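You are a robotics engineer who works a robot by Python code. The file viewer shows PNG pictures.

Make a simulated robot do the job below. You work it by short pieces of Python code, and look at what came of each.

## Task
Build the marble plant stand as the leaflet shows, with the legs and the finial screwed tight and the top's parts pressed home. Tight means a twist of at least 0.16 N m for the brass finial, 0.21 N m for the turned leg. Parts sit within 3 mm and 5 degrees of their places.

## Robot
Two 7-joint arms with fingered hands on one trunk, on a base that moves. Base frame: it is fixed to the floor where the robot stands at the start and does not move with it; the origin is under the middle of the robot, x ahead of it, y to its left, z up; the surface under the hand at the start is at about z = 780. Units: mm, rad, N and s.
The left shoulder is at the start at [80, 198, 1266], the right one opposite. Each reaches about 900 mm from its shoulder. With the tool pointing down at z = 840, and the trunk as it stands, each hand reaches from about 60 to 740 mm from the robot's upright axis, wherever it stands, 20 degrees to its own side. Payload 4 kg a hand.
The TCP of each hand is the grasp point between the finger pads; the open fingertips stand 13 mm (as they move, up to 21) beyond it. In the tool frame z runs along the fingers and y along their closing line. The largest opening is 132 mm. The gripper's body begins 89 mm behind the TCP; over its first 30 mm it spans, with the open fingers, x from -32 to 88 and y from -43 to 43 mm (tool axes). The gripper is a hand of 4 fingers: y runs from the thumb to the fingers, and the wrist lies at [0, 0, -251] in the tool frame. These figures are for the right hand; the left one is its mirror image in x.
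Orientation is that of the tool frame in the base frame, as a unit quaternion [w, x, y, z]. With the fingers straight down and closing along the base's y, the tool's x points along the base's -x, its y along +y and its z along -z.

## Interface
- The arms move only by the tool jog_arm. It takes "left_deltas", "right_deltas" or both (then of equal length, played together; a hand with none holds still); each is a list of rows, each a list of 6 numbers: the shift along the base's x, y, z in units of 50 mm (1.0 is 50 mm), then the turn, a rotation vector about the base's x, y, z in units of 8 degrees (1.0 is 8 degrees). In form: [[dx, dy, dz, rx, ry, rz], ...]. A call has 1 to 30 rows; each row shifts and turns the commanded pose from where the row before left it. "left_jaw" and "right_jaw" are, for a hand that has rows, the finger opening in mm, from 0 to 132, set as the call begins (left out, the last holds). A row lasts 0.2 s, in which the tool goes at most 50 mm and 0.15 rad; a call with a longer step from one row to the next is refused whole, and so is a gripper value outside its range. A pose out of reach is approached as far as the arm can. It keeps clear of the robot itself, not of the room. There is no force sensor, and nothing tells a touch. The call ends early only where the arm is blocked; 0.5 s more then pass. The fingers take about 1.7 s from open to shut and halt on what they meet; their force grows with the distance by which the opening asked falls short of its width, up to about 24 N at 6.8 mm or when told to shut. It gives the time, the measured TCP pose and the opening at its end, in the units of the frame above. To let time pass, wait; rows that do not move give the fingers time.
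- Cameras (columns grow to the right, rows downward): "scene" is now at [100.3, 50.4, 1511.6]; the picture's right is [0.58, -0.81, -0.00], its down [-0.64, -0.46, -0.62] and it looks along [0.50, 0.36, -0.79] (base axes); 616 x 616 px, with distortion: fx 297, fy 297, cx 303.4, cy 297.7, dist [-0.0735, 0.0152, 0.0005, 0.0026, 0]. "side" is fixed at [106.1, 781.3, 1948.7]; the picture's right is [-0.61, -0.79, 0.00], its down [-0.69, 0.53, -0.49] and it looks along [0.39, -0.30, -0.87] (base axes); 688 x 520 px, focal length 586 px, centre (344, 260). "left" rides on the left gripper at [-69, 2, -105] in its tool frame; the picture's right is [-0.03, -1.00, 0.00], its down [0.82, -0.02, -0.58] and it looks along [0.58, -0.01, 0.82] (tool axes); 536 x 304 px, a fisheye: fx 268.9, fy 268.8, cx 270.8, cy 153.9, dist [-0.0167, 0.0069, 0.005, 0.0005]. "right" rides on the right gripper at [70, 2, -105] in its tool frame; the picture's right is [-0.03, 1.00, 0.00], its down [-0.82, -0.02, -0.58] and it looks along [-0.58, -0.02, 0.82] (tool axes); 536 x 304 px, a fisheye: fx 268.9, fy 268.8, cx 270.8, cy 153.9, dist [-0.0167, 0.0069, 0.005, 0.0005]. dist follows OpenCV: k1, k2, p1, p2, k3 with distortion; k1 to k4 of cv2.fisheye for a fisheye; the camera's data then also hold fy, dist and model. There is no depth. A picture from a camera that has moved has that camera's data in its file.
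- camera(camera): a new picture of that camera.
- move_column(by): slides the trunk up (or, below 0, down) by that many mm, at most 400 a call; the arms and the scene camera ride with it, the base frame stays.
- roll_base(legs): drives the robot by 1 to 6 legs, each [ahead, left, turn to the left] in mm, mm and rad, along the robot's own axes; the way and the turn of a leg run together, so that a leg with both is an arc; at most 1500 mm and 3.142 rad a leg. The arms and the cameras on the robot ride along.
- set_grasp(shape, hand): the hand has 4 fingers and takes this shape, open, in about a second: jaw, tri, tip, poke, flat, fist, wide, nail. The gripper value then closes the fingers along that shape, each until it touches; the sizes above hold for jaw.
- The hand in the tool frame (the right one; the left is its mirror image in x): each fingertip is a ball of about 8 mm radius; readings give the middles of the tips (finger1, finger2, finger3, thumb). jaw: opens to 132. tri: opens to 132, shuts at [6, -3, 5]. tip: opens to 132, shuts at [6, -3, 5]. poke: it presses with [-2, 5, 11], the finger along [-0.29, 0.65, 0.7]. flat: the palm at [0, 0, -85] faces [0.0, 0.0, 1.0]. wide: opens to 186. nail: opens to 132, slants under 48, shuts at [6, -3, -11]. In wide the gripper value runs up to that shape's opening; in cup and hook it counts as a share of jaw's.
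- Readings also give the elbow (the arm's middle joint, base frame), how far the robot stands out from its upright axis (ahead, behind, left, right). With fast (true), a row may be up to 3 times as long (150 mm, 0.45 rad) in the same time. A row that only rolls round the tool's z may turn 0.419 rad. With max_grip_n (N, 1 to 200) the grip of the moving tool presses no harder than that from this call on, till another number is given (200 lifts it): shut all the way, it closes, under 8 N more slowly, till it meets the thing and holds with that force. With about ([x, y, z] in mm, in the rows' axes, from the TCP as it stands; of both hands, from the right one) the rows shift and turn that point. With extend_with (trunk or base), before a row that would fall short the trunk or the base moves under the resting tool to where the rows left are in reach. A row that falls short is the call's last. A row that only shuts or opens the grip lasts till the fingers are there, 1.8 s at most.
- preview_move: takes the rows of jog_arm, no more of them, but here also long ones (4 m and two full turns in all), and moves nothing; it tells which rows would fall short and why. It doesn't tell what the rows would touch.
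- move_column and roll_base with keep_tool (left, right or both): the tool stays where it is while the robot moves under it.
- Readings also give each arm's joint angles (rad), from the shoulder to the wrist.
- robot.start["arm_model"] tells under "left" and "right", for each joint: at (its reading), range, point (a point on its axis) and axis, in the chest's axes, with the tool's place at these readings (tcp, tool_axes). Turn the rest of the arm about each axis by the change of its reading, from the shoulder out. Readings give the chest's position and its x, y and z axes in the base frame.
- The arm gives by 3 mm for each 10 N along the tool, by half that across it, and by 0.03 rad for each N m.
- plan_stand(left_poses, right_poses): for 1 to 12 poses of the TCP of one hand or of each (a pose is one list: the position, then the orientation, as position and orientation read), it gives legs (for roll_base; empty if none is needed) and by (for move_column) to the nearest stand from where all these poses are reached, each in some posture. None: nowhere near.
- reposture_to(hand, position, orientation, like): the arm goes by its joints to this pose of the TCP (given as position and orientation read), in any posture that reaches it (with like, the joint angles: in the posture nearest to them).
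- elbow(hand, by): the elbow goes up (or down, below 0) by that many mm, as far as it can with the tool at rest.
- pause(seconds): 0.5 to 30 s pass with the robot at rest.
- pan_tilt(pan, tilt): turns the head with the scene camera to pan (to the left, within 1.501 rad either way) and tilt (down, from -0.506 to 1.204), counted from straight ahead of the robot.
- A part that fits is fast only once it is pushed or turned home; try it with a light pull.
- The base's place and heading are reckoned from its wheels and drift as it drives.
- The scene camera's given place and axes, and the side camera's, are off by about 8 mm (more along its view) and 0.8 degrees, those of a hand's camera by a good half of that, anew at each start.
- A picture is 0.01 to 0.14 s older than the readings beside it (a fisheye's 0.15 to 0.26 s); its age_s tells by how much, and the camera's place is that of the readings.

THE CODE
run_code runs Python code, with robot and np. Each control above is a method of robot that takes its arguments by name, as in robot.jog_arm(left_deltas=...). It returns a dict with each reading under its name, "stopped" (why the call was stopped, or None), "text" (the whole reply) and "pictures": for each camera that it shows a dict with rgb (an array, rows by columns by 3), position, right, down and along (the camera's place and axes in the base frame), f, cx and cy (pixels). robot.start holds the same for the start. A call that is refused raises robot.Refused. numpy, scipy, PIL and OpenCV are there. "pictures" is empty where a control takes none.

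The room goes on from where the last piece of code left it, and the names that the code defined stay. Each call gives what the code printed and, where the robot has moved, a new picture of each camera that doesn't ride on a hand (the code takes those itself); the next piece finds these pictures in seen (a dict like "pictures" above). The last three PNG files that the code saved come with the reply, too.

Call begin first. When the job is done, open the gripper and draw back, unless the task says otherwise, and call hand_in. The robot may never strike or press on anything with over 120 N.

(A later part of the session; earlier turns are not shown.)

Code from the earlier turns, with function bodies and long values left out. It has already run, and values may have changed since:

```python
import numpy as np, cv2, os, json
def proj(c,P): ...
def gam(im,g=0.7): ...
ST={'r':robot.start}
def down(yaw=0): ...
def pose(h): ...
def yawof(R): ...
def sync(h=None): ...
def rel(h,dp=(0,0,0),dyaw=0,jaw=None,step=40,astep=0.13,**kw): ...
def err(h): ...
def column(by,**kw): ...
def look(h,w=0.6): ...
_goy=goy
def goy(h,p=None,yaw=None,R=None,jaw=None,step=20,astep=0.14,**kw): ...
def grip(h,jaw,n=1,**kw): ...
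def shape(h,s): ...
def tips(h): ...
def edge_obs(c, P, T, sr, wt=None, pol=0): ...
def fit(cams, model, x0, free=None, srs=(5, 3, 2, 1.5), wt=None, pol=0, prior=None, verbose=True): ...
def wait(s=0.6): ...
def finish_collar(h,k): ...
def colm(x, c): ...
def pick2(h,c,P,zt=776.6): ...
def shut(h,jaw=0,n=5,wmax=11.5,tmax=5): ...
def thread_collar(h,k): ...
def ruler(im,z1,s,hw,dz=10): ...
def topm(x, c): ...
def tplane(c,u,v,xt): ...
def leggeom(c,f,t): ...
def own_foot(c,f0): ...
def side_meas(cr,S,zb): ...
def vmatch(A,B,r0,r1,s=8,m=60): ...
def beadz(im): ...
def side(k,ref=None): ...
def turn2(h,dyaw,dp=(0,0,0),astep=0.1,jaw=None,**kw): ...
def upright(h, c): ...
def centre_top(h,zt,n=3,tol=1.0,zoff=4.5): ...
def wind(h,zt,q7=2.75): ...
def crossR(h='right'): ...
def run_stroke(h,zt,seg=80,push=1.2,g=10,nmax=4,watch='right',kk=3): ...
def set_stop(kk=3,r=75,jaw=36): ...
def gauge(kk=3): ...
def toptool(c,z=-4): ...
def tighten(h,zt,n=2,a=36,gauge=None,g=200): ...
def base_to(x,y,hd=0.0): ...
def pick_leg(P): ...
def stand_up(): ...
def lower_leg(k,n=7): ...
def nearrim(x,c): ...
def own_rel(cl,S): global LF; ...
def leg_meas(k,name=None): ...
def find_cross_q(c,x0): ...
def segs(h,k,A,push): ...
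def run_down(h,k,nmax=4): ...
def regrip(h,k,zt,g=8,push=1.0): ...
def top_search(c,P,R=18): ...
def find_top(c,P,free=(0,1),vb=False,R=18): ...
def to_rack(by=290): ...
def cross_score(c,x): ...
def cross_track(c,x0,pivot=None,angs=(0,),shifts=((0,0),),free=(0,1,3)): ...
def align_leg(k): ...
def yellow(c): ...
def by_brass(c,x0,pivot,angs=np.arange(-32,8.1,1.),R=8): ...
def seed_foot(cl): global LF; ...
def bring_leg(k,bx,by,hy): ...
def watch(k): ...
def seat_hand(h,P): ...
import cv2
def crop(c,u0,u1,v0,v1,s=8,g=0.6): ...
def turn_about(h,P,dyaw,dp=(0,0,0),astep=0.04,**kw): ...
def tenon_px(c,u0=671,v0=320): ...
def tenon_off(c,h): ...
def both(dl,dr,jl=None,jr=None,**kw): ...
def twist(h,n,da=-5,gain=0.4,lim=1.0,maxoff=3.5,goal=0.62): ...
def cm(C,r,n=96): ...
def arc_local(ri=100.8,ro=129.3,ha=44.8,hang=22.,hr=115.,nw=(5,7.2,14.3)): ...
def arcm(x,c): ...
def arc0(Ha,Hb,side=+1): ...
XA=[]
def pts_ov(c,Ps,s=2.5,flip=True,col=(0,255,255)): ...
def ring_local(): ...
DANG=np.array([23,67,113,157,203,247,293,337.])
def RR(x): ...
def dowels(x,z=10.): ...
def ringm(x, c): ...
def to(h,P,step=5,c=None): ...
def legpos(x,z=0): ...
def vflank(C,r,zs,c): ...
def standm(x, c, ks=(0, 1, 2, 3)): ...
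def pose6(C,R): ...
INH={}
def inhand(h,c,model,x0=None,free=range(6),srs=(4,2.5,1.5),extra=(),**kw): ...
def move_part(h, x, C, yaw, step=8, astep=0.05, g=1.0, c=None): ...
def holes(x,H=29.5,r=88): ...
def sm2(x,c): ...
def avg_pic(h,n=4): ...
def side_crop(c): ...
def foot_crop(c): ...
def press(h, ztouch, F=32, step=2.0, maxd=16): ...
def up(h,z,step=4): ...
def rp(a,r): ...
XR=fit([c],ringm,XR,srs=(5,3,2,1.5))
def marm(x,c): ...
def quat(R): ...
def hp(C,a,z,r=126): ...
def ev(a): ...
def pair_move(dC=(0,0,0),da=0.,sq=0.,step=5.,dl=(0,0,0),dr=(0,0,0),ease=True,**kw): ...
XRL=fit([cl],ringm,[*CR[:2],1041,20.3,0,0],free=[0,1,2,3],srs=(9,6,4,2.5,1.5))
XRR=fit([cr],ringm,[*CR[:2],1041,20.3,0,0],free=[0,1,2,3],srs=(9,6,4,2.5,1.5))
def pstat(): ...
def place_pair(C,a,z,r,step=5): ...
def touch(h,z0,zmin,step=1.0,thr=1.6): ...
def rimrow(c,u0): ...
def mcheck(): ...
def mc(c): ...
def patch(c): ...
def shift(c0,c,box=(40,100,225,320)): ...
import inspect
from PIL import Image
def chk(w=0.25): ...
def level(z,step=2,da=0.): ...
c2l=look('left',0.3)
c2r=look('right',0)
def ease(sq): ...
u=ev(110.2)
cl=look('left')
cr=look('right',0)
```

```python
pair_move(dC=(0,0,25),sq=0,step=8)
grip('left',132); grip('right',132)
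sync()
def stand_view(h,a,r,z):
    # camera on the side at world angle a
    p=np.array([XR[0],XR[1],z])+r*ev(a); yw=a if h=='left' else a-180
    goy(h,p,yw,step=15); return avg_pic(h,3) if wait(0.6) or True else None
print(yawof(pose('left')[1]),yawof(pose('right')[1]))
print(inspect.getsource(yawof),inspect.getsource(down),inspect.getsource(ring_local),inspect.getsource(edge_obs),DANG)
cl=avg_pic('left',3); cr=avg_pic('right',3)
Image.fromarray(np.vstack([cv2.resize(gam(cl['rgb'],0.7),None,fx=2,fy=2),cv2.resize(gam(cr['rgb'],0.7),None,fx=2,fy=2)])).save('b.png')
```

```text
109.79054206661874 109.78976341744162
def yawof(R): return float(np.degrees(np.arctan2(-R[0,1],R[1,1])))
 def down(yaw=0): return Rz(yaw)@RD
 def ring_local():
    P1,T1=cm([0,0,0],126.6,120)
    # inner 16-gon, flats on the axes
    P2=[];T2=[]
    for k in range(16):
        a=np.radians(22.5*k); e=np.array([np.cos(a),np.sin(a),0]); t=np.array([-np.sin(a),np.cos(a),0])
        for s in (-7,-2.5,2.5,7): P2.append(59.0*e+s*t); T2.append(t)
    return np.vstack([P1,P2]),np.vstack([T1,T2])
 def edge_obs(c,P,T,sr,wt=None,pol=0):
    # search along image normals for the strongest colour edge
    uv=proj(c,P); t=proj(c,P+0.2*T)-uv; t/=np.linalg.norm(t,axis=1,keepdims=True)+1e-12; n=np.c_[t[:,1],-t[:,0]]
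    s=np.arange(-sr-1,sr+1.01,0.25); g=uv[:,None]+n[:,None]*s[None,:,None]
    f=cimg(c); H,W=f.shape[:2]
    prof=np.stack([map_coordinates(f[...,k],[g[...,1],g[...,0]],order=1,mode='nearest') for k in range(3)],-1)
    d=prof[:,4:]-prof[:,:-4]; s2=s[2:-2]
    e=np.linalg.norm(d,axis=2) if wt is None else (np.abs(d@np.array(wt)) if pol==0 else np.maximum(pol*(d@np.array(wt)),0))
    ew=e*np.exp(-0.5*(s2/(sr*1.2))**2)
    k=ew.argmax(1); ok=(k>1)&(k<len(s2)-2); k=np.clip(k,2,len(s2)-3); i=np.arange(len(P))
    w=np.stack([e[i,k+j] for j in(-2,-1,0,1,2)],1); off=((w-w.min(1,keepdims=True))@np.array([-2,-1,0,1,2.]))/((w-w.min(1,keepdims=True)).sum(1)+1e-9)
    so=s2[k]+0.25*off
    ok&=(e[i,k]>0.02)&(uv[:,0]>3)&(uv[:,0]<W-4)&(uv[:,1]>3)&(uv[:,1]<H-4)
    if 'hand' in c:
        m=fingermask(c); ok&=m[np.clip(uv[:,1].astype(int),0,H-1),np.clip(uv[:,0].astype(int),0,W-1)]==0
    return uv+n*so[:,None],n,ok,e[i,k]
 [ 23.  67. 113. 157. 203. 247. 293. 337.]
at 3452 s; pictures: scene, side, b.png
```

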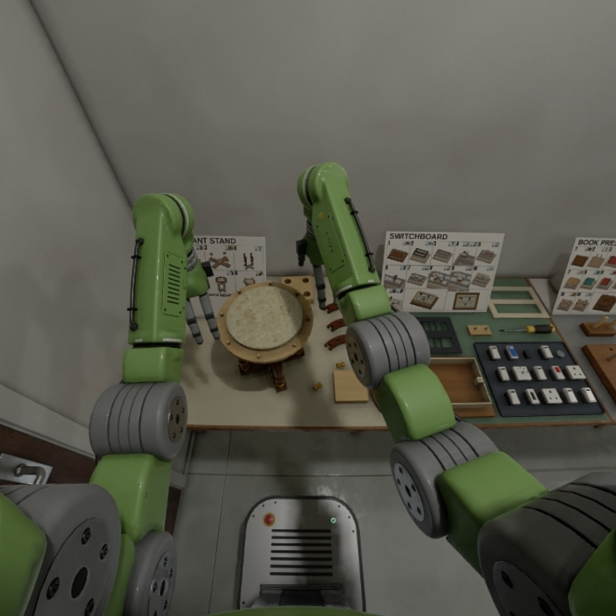

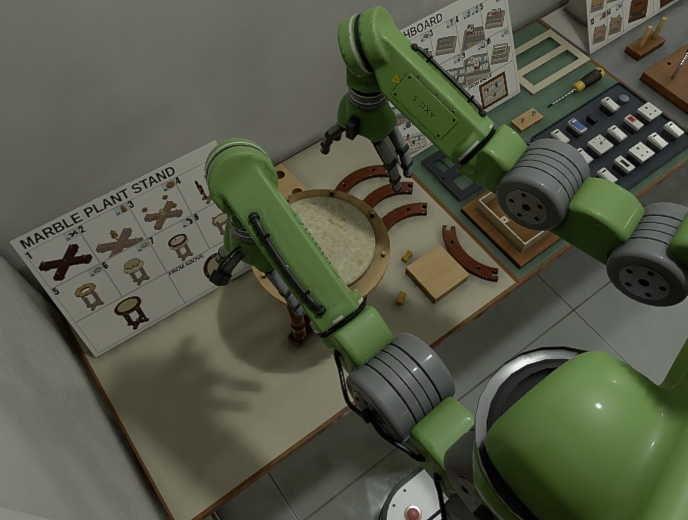

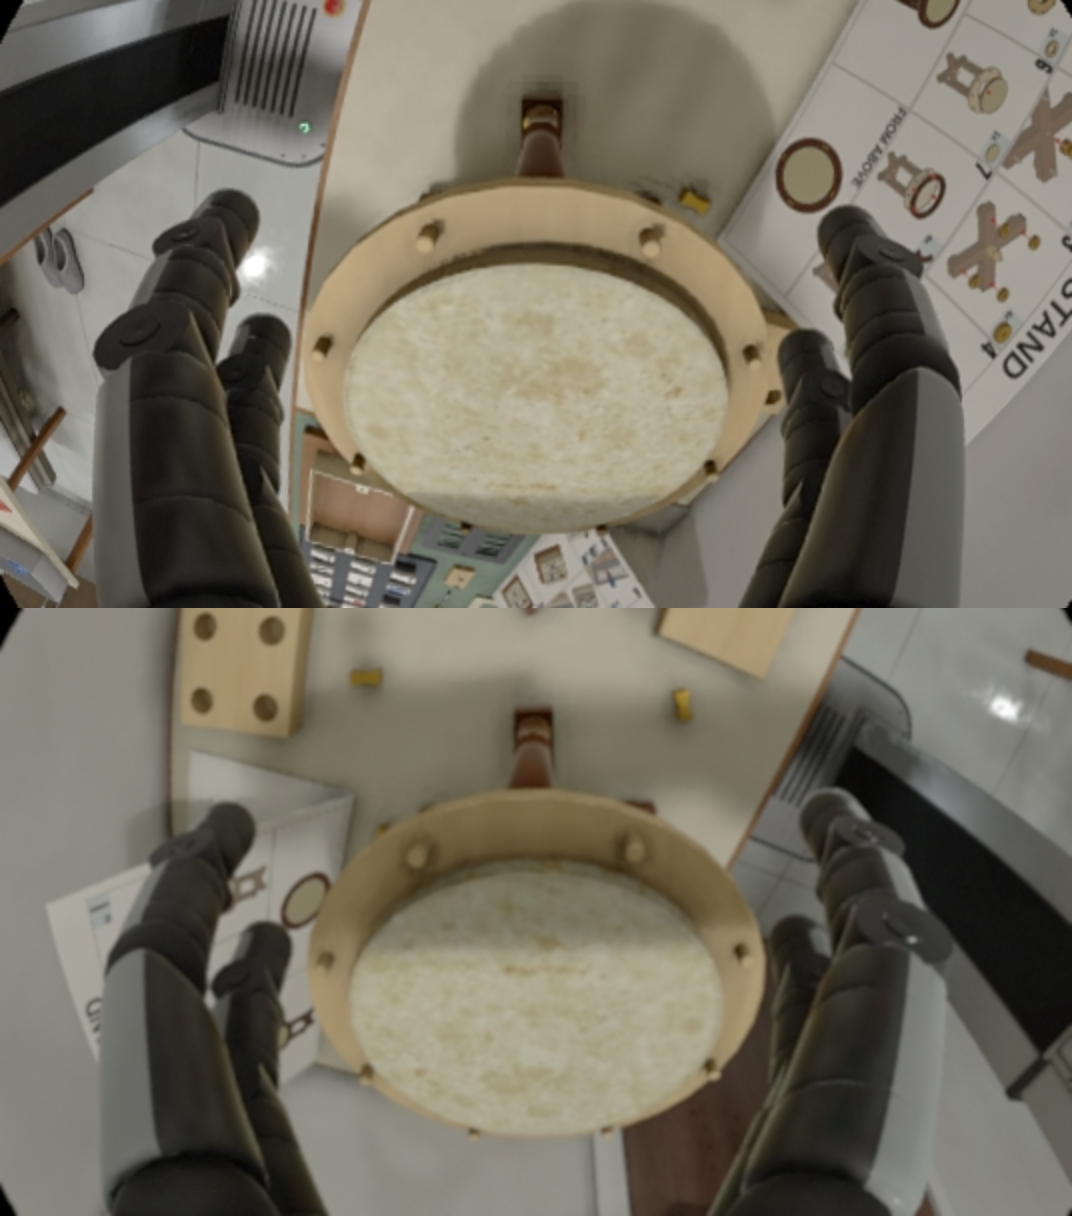

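```python
goy('right',[600,230,1130],90,step=15)
def sview(h,a,r,z,n=3):
    p=np.array([XR[0],XR[1],z])+r*ev(a); yw=a if h=='left' else a-180
    goy(h,p,yw,step=15); wait(0.6); return avg_pic(h,n)
v1=sview('left',110.3,50,1135); v2=sview('left',155,50,1135); v3=sview('left',200.3,50,1135)
def ring2m(x,c):
    P,T=ringm(x,c); keep=np.ones(len(P),bool); keep[120:184]=False
    P,T=P[keep],T[keep]
    # drop what the marble hides
    cp=np.array(c['position']); zt=x[2]+13; t=(zt-P[:,2])/(cp[2]-P[:,2]); Q=P+(cp-P)*t[:,None]
    hid=np.linalg.norm(Q[:,:2]-x[:2],axis=1)<101
    P=P.copy(); P[hid]=cp+1000*np.array(c['right'])+np.array(c['along'])
    return P,T
for v in (cl,cr,v1,v2,v3):
    xr=fit([v],ring2m,XR,free=[0,1,2,3],srs=(4,2.5,1.5),verbose=False)
    v['nobot']=1
    xm=fit([v],marm,[xr[0],xr[1],xr[2]+13,0,0,0,99.5,13],free=[0,1,6],srs=(4,2.5,1.5),verbose=False)
    print(np.round(xr,2),np.round(xm[:2]-xr[:2],2),round(xm[6],2))
    v['xr'],v['xm']=xr,xm
Image.fromarray(np.vstack([pts_ov(v,[ring2m(v['xr'],v)[0],marm(v['xm'],v)[0]],s=2.5) for v in (v1,v3)])).save('a.png')
```

```text
[ 558.09  502.72 1041.63   20.3     0.07   -0.03] [-0.37 -0.89] 99.56
[ 558.59  502.26 1039.19   20.14    0.07   -0.03] [-0.6  -0.16] 99.08
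[ 559.63  503.08 1041.97   20.39    0.07   -0.03] [-0.5  -0.58] 99.55
[ 558.11  502.31 1041.53   20.42    0.07   -0.03] [ 0.04 -0.17] 99.61
[ 558.19  502.87 1041.49   20.33    0.07   -0.03] [0.17 0.47] 99.72
at 3462 s; pictures: scene, side, a.png
```

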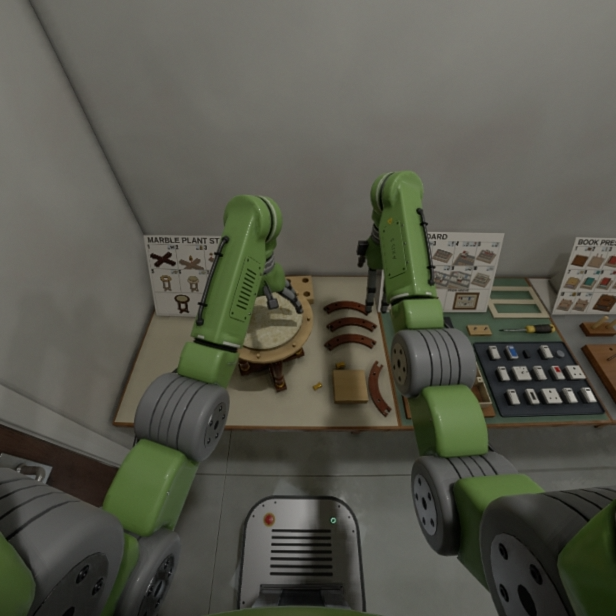

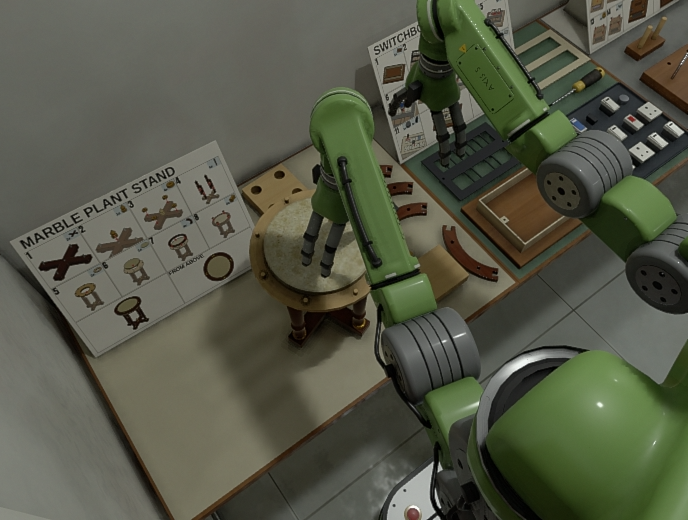

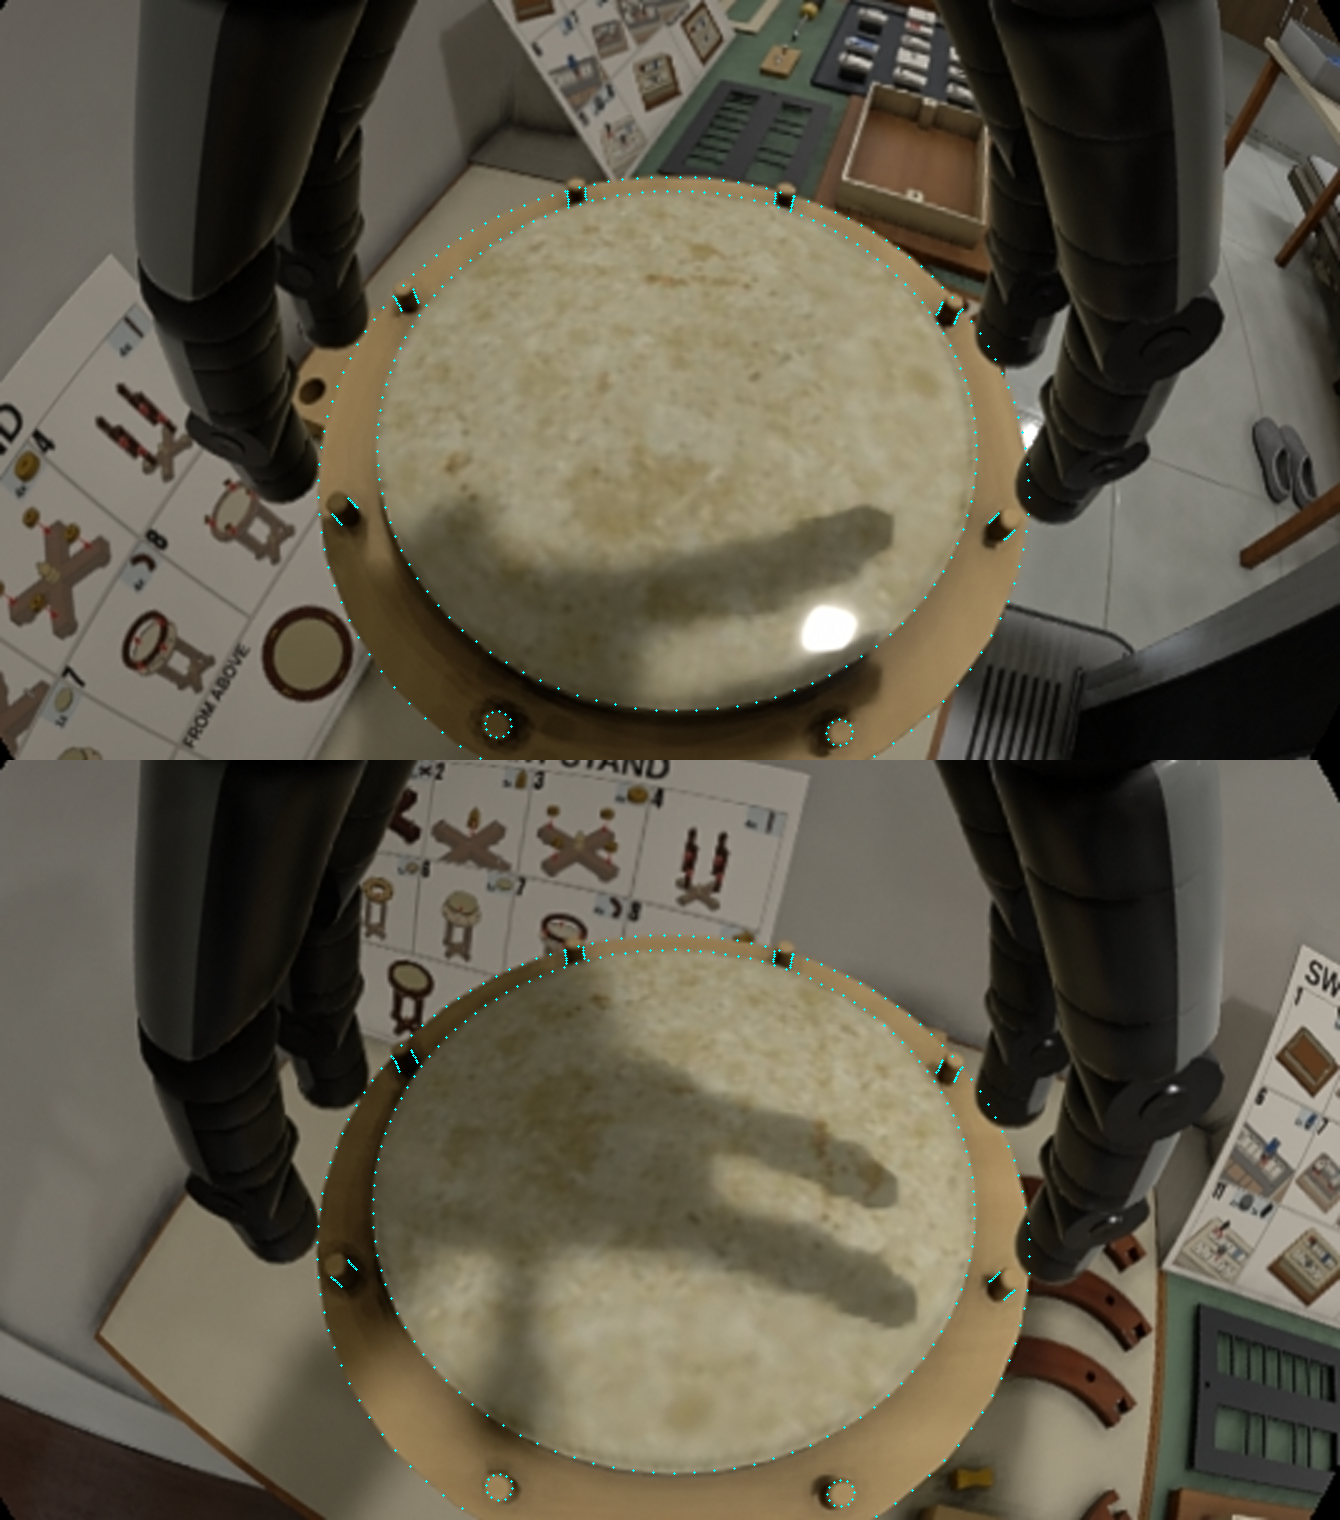

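```python
def rel_model(x,c):
    xr=c['xr']; P,T=cm([0,0,0],x[3],160); return P+np.array([xr[0]+x[0],xr[1]+x[1],xr[2]+x[2]]),T
xx=fit([cl,v1,v2,v3],rel_model,[-0.6,0.1,13.5,99.3],srs=(3,2,1.5))
xx=fit([cl,cr,v1,v2,v3],rel_model,xx,srs=(2,1.5))
def crop_at(c,P,w=40,hh=30,s=6,flip=True,g=0.7,pts=None):
    u,v=proj(c,np.array([P],float))[0]; M=np.array([[1/s,0,u-w],[0,1/s,v-hh]]); im=cv2.warpAffine(gam(c['rgb'],g),M,(int(2*w*s),int(2*hh*s)),flags=cv2.INTER_CUBIC|cv2.WARP_INVERSE_MAP)
    if pts is not None:
        for a,b in proj(c,pts):
            if np.isfinite(a) and abs(a)<5000 and abs(b)<5000: cv2.circle(im,(int(round((a-u+w)*s)),int(round((b-v+hh)*s))),1,(0,255,255),-1)
    return im[::-1,::-1].copy() if flip else im
Image.fromarray(np.vstack([crop_at(cl,[*rp(90,105),1048],100,40,6),crop_at(v1,[*rp(90,105),1048],100,40,6)])).save('a.png')
```

```text
fit [-0.7   0.18 14.13 98.99] n 601 med px 0.19
fit [-0.54  0.01 13.76 99.13] n 736 med px 0.26
at 3462 s; pictures: a.png
```

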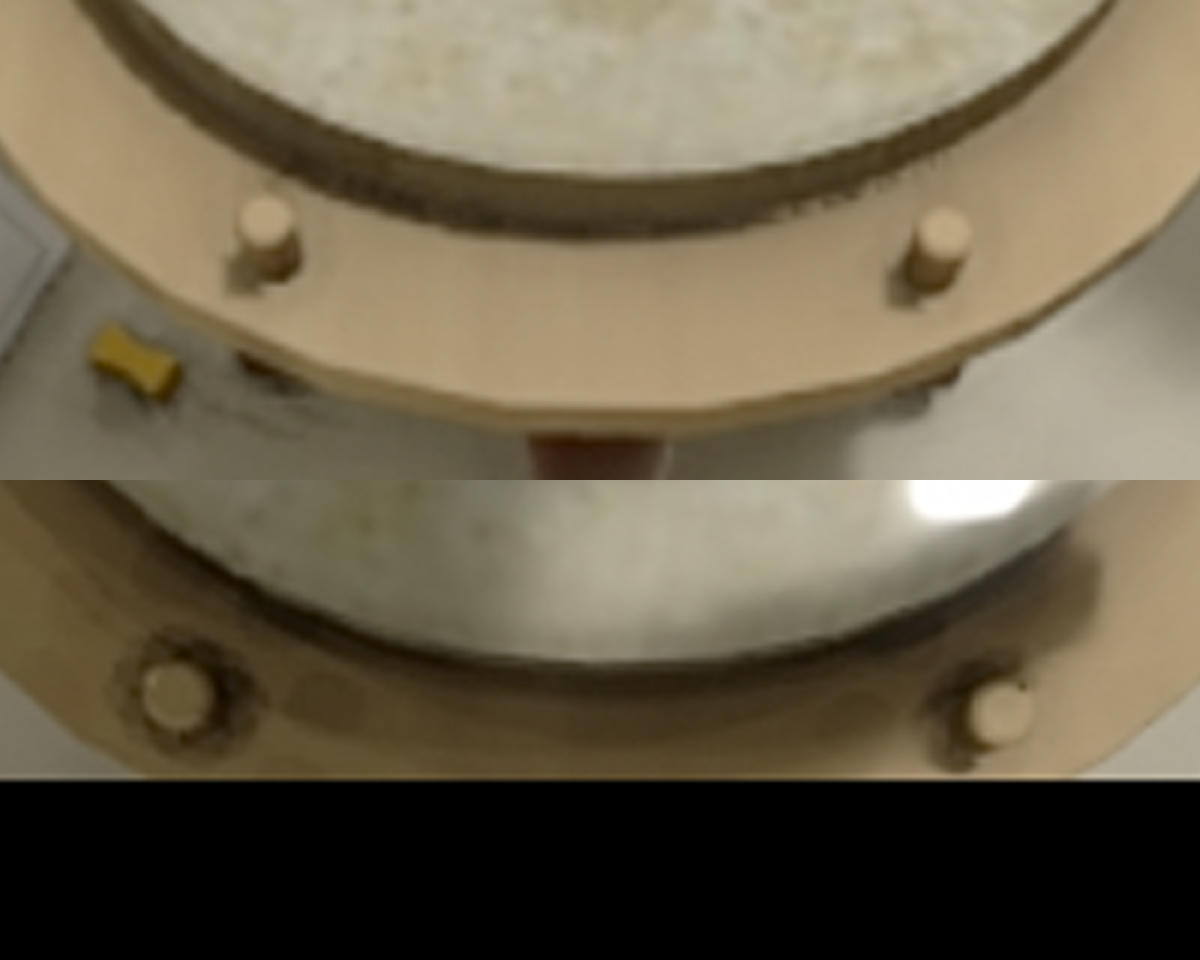

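```python
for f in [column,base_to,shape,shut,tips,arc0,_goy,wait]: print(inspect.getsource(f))
goy('left',[430,720,1135],130,step=15)
goy('right',[600,225,1050],90,step=15)
print(ST['r']['left_elbow'],ST['r']['right_elbow'],ST['r']['stands out'])
print(XA)
```

```text
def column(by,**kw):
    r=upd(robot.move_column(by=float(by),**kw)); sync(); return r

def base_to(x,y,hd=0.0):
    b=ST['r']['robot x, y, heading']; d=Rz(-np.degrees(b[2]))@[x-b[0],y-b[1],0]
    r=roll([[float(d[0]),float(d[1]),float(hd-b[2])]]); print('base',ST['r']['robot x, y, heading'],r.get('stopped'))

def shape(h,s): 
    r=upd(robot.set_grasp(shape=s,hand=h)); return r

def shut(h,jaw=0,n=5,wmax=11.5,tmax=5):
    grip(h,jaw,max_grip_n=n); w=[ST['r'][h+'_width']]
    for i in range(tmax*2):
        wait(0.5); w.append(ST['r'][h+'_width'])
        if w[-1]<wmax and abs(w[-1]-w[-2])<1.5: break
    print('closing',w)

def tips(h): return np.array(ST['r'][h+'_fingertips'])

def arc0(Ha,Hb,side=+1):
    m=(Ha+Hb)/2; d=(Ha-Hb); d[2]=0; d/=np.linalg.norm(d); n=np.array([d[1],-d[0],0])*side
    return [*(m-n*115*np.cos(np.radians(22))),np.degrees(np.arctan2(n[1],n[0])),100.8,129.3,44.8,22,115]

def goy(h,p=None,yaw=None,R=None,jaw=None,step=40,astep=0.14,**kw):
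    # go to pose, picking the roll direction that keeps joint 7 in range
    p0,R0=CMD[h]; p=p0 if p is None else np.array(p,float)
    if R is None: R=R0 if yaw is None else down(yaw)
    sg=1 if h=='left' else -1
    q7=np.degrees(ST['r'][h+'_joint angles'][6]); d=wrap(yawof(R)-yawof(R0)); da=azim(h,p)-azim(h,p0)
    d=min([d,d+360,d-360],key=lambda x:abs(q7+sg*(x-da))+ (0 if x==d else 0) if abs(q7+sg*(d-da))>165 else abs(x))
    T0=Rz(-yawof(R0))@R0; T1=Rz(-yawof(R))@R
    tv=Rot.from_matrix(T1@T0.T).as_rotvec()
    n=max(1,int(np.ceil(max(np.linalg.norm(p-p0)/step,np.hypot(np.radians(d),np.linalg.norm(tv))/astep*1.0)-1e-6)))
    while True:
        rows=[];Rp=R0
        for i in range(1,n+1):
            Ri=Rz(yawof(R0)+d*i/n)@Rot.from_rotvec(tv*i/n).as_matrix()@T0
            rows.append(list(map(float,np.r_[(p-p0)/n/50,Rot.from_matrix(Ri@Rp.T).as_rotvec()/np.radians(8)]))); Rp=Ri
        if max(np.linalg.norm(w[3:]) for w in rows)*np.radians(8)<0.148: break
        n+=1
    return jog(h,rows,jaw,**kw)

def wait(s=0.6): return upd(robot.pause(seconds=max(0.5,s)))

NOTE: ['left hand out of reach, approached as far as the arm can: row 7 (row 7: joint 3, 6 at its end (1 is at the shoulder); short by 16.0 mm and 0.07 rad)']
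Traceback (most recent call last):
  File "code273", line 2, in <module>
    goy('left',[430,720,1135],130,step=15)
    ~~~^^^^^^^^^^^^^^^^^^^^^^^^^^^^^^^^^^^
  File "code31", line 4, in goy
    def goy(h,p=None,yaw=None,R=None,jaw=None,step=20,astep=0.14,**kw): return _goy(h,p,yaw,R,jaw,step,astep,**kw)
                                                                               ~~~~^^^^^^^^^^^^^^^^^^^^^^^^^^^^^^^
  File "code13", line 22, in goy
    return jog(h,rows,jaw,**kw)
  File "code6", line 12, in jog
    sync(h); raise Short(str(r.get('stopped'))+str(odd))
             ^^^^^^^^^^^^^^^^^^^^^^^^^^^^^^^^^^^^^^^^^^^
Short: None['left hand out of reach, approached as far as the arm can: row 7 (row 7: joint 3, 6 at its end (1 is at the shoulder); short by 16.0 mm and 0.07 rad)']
at 3464 s; pictures: scene, side
```

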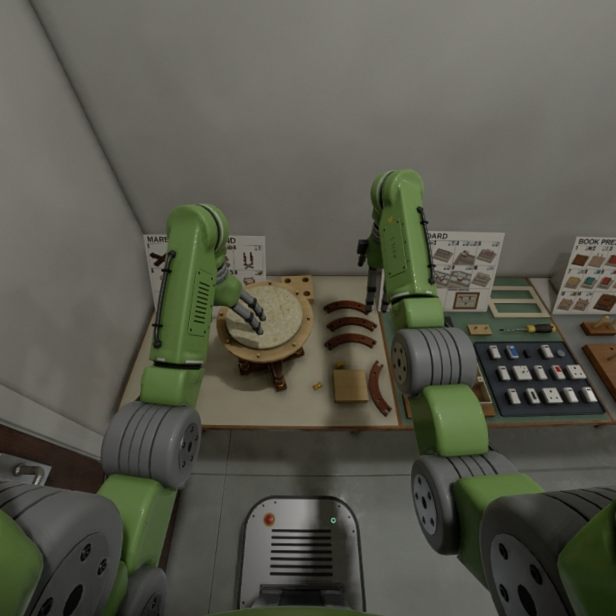

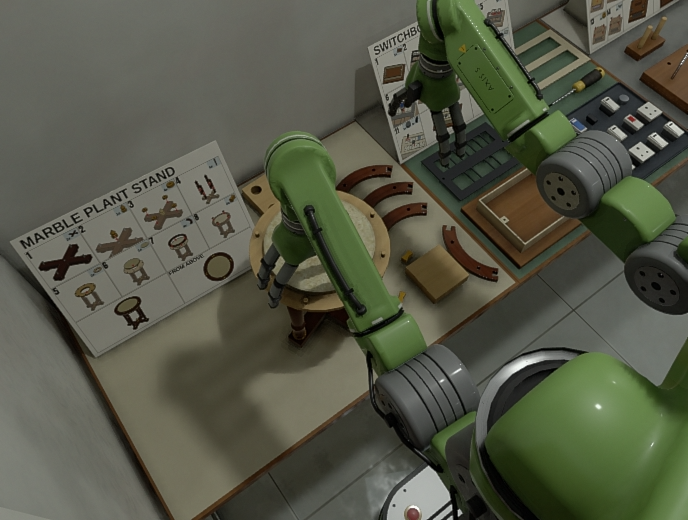

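```python
print(pose('left')[0])
goy('left',[540,600,1125],150,step=15)
goy('left',[530,760,1110],110,step=15)
goy('right',[600,225,1050],90,step=15)
print(ST['r']['left_elbow'],ST['r']['right_elbow'],ST['r']['stands out'])
print(XA)
```

```text
[ 484.   570.7 1135.7]
[240.5, 661.8, 1296.4] [296.1, 214.2, 1239.9] [692.0, 275.0, 444.0, 275.0]
[array([537.85, 232.7 , 792.82,   3.02, 100.  , 129.19,  44.78,  21.88, 114.71]), array([609.37, 225.47, 792.97,  -0.08,  99.63, 128.89,  44.86,  21.81, 114.64])]
at 3470 s; pictures: scene, side
```

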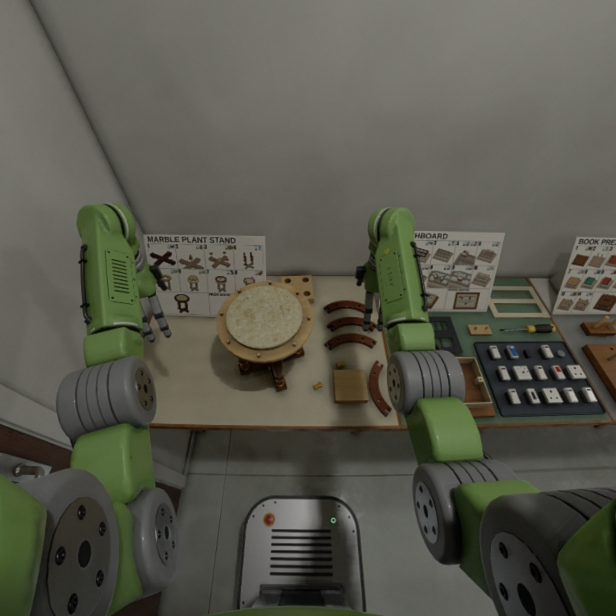

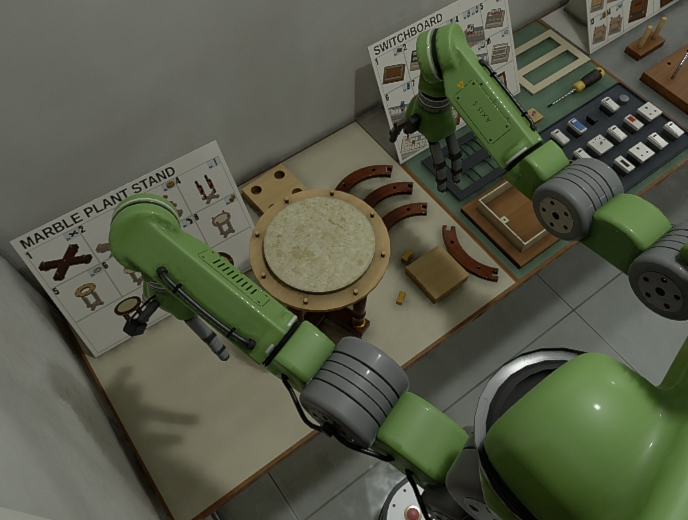

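```python
base_to(60,404); wait(1.5); sync()
column(-50); wait(1); sync(); print(pose('left')[0],pose('right')[0],ST['r']['chest position'])
goy('right',[655,235,900],92,step=15); 
c=avg_pic('right',3) if wait(0.6) else None
Image.fromarray(pts_ov(c,[arcm(x,c)[0] for x in XA])).save('a.png')
```

```text
base [56.8, 403.6, 0.001] None
[ 597.1  756.  1056.9] [ 664.9  225.2 1002.2] [61.3, 404.6, 1381.4]
at 3479 s; pictures: scene, side, a.png
```

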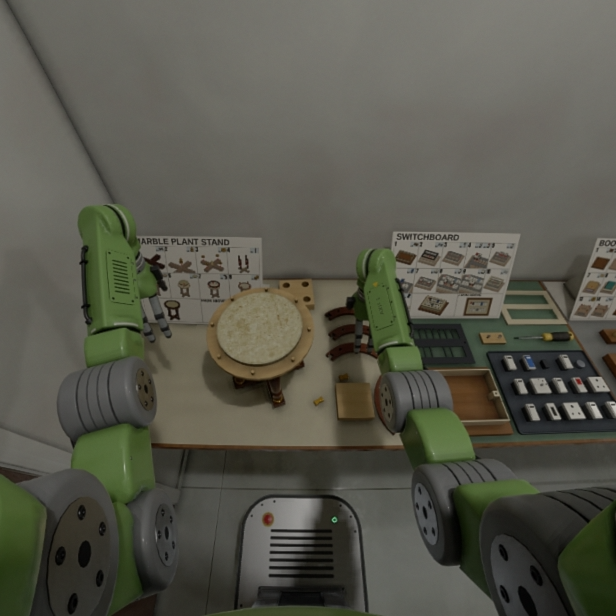

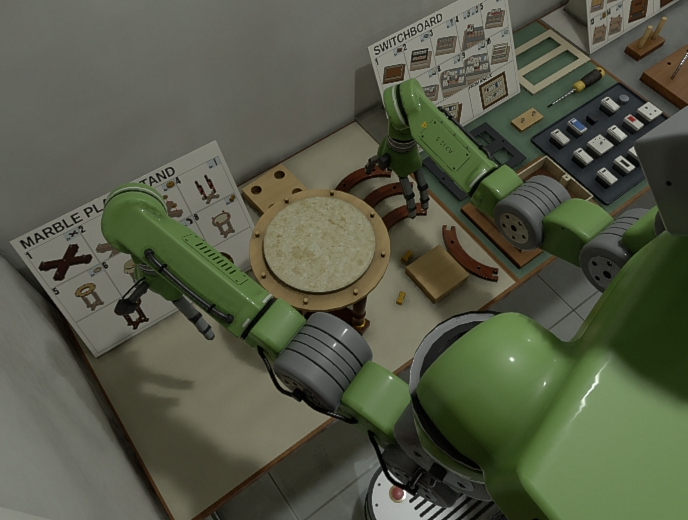

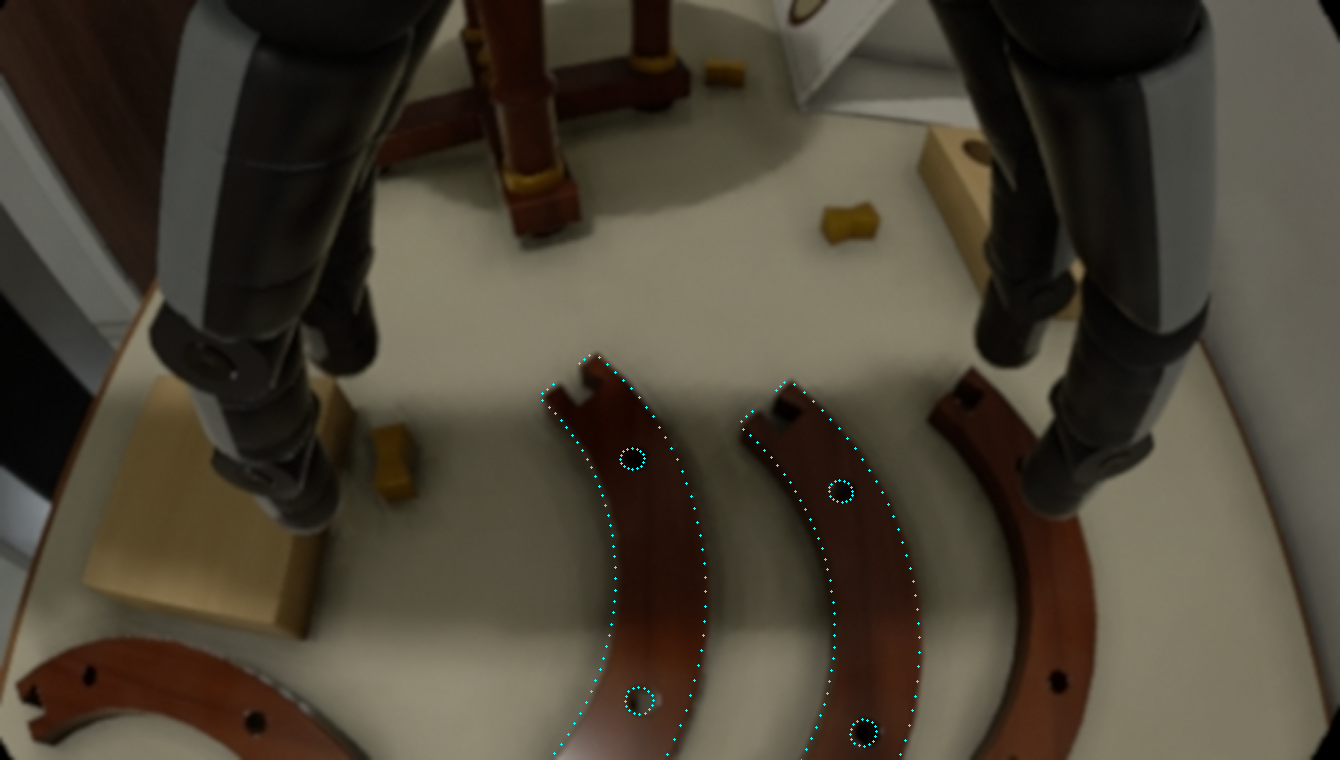

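```python
AP,AT=arc_local(100.3,129.4,44.85,22.,115.); AP=AP-[115,0,0]
def arc6(x,c):
    R=RR(x); return AP@R.T+x[:3],AT@R.T
def to6(xa): return np.array([*(np.array(xa[:3])+115*ev(xa[3])),xa[3],0,0])
x=fit([c],arc6,to6(XA[0]),free=[0,1,2,3])
goy('right',[x[0],x[1],835],90+x[3],jaw=46,step=10); wait(1.2)
c=avg_pic('right',2); x=fit([c],arc6,x,free=[0,1,2,3]); print(c['kp'],tips('right'))
to('right',[x[0]-1.4,x[1],812],c=c); c=look('right'); x=fit([c],arc6,x,free=[0,1,2,3]); print(c['kp'])
Image.fromarray(pts_ov(c,[arc6(x,c)[0]])).save('a.png')
```

```text
fit [653.61 239.   791.69   2.92   0.     0.  ] n 109 med px 0.19
fit [653.5  239.49 791.83   3.11   0.     0.  ] n 98 med px 0.18
[656.15 241.25 838.31] [[ 18.3  30.8   5. ]
 [-18.4  31.    4.8]
 [-17.9 -31.    4.9]
 [ 19.3 -30.2   4.7]]
fit [653.61 238.95 792.16   3.07   0.     0.  ] n 110 med px 0.21
[651.98 237.33 811.61]
at 3484 s; pictures: scene, side, a.png
```

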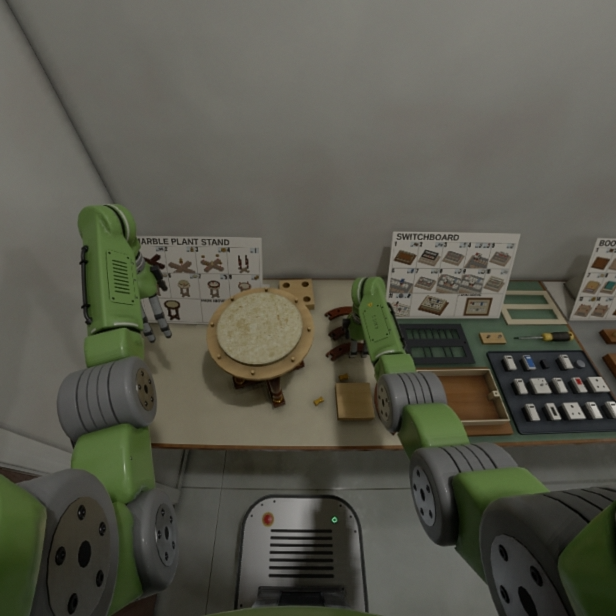

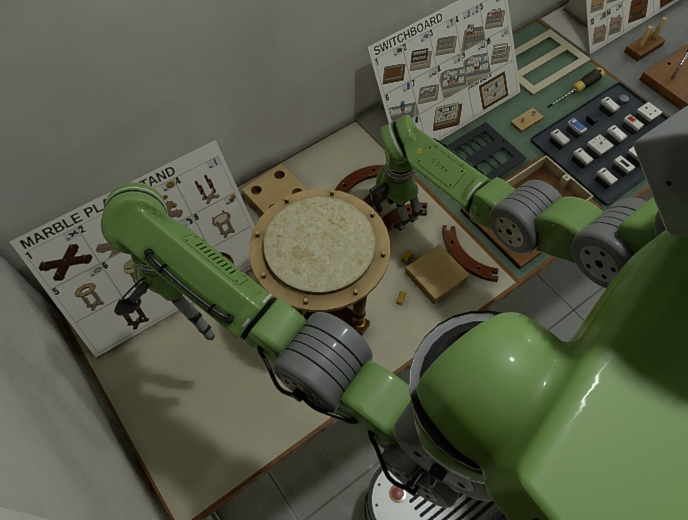

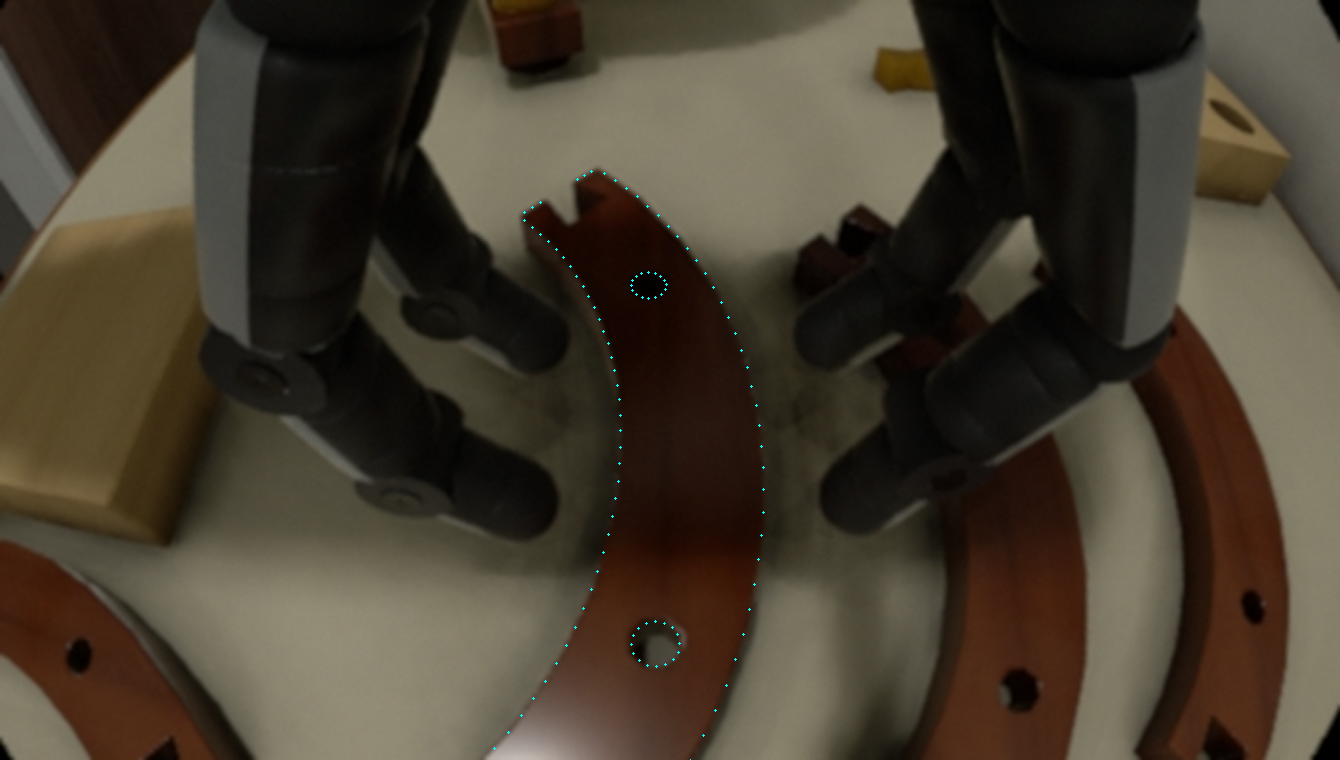

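```python
h='right'
to(h,[x[0]-1.4,x[1],812],c=c)
grip(h,14); wait(1); print(tips(h))
zt=touch(h,811,800); up(h,812); grip(h,46); wait(1)
zb=touch(h,798,789); up(h,803)
print('thickness',zt-zb)
```

```text
[[ 17.1  14.7   5.3]
 [-17.3  15.9   4.4]
 [-18.1 -15.1   4.5]
 [ 18.5 -15.4   6.3]]
right [(810.3, 0.1), (810.4, 1.2), (807.7, -0.5), (807.5, 0.3), (809.5, 3.3), (808.2, 3.0), (808.8, 4.6), (809.3, 6.1), (809.2, 7.0), (809.5, 8.3)]
right [(797.8, 0.1), (795.3, -1.4), (794.7, -1.0), (794.1, -0.6), (794.0, 0.3), (794.2, 1.5), (794.0, 2.3)]
thickness 15.5
at 3512 s; pictures: scene, side
```

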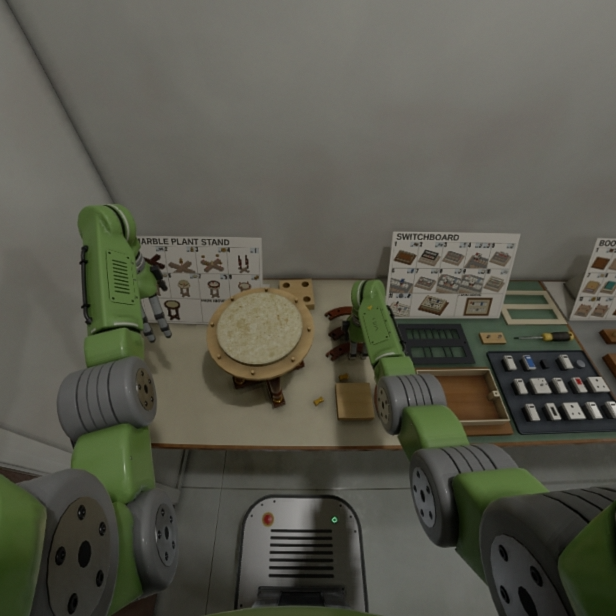

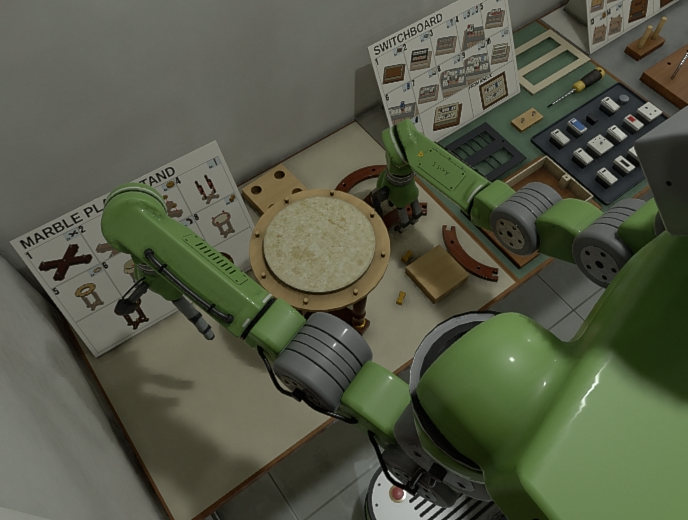

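```python
def close_on(h,n=5,jaw=0):
    grip(h,jaw,max_grip_n=n); w=[ST['r'][h+'_width']]
    for i in range(8):
        wait(0.5); w.append(ST['r'][h+'_width'])
        if i>=1 and abs(w[-1]-w[-3])<1.2 : break
    return w
up(h,803); wait(0.3)
for z in (799,801,802.5):
    c=look(h); to(h,[x[0]-1.4,x[1],z],c=c,step=2); wait(0.3)
    w=close_on(h,5,15); c=look(h); xx=fit([c],arc6,x,free=[0,1,2,3]); print(z,c['kp'],np.round(err(h),1),w,'\n',tips(h).tolist())
    if z<802: grip(h,42); wait(1.0)
Image.fromarray(pts_ov(c,[arc6(xx,c)[0]])).save('a.png')
```

```text
fit [655.56 239.65 793.34   2.55   0.     0.  ] n 85 med px 0.31
799 [654.35 239.02 799.48] [ 1.5  0.4  1.8 -0.   0.  -0.2] [28.4, 28.4, 28.4] 
 [[17.5, 21.9, 5.4], [-17.5, 22.1, 5.0], [-18.7, -20.4, 4.8], [18.8, -21.2, 4.9]]
fit [653.77 239.96 792.79   2.81   0.     0.  ] n 68 med px 0.22
801 [651.71 239.46 800.59] [ 1.8 -0.2  2.4 -0.   0.  -0.2] [28.3, 28.1, 28.1] 
 [[18.0, 20.9, 5.3], [-17.8, 21.3, 5.5], [-18.3, -21.4, 4.9], [19.4, -20.6, 4.7]]
fit [654.52 239.87 792.19   3.44   0.     0.  ] n 82 med px 0.17
802.5 [652.08 238.46 805.35] [ 1.4  0.   4.8  0.1 -0.2 -0.1] [23.6, 21.6, 21.6, 21.6] 
 [[17.8, 17.1, 4.3], [-17.4, 16.9, 4.7], [-18.1, -17.1, 4.1], [19.2, -14.8, 4.0]]
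at 3532 s; pictures: scene, side, a.png
```

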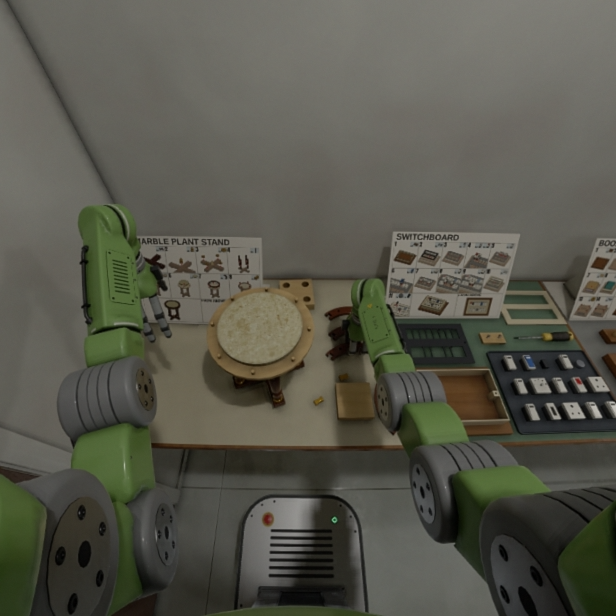

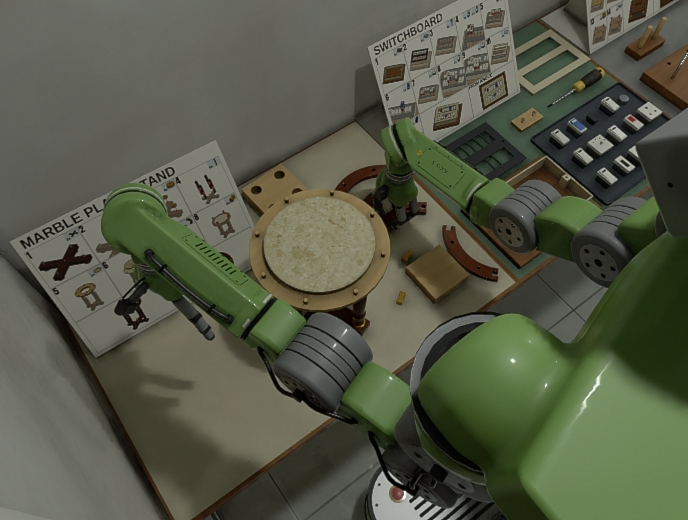

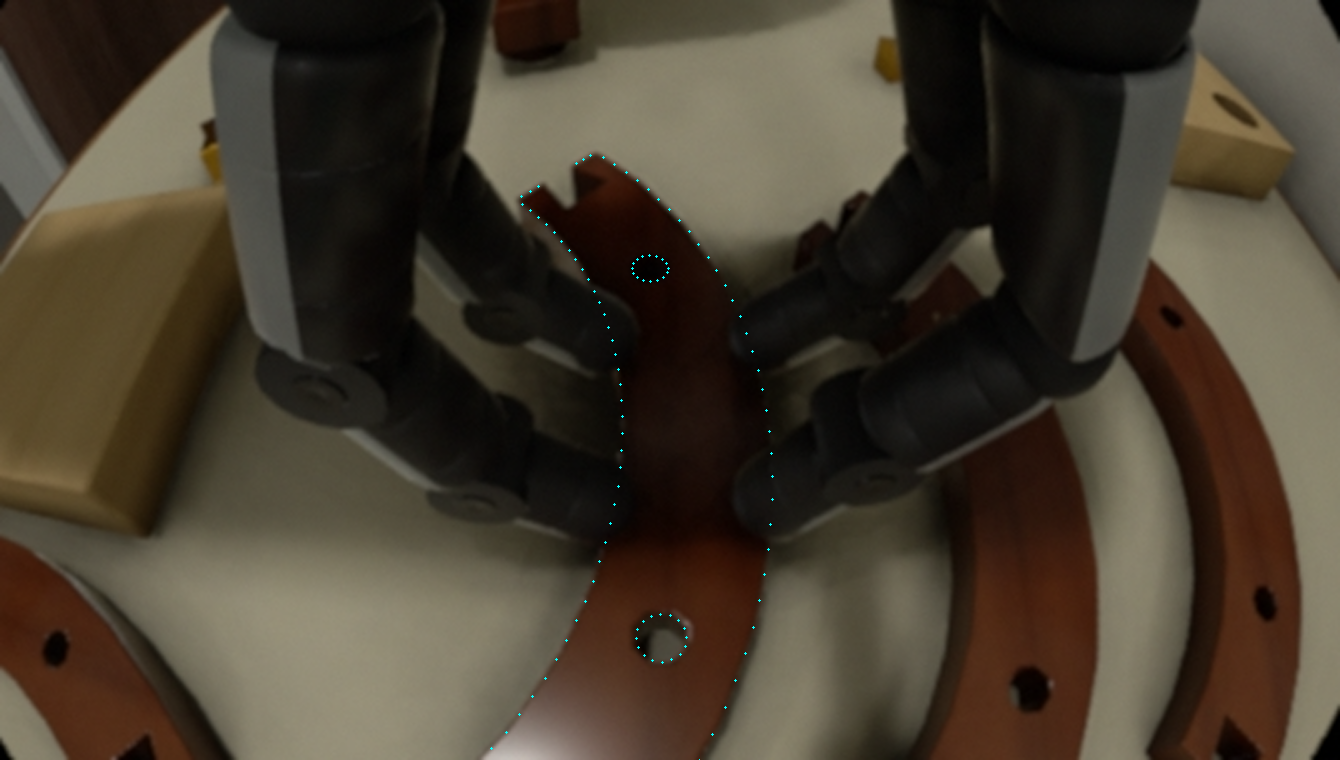

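```python
grip(h,42); wait(1.0)
c=look(h); x=fit([c],arc6,xx,free=[0,1,2,3])
to(h,[x[0]-1.4,x[1],798.5],c=c,step=2); wait(0.3); c=look(h); print(c['kp']); to(h,[x[0]-1.4,x[1],799.8],c=c,step=1); c=look(h); x=fit([c],arc6,x,free=[0,1,2,3]); print(c['kp'],'rel',c['kR'].T@(x[:3]-c['kp']))
w=close_on(h,5,15); print(w); c=look(h); x=inhand(h,c,arc6,x,free=range(6)); print(c['kp'],INH[h][0])
rel(h,[0,0,12],step=2); 
for i in range(3):
    c=look(h,0.6 if i==0 else 4); x=inhand(h,c,arc6); print(c['kp'],INH[h][0],ST['r']['right_width'])
Image.fromarray(pts_ov(c,[arc6(x,c)[0]])).save('a.png')
```

```text
fit [653.95 239.23 792.28   3.53   0.     0.  ] n 109 med px 0.15
[654.34 240.17 798.17]
fit [654.98 239.46 792.46   3.36   0.     0.  ] n 103 med px 0.20
[651.83 238.73 799.6 ] rel [-0.57 -3.16  7.15]
[26.8, 26.2, 26.2]
fit [653.73 238.94 794.57   2.77  -1.51   0.91] n 80 med px 0.22
[651.88 238.73 799.5 ] [-0.12 -1.84  4.94]
fit [652.5  239.2  805.89   1.98  -0.43  -0.12] n 76 med px 0.20
[651.39 238.56 812.46] [-0.59 -1.12  6.57] 26.2
fit [653.   239.04 806.22   2.13  -0.35   0.36] n 88 med px 0.15
[651.39 238.46 812.46] [-0.5  -1.61  6.25] 25.4
fit [652.81 239.19 805.89   1.84   0.05   0.21] n 89 med px 0.15
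[651.34 238.51 812.41] [-0.61 -1.48  6.53] 25.1
at 3551 s; pictures: scene, side, a.png
```

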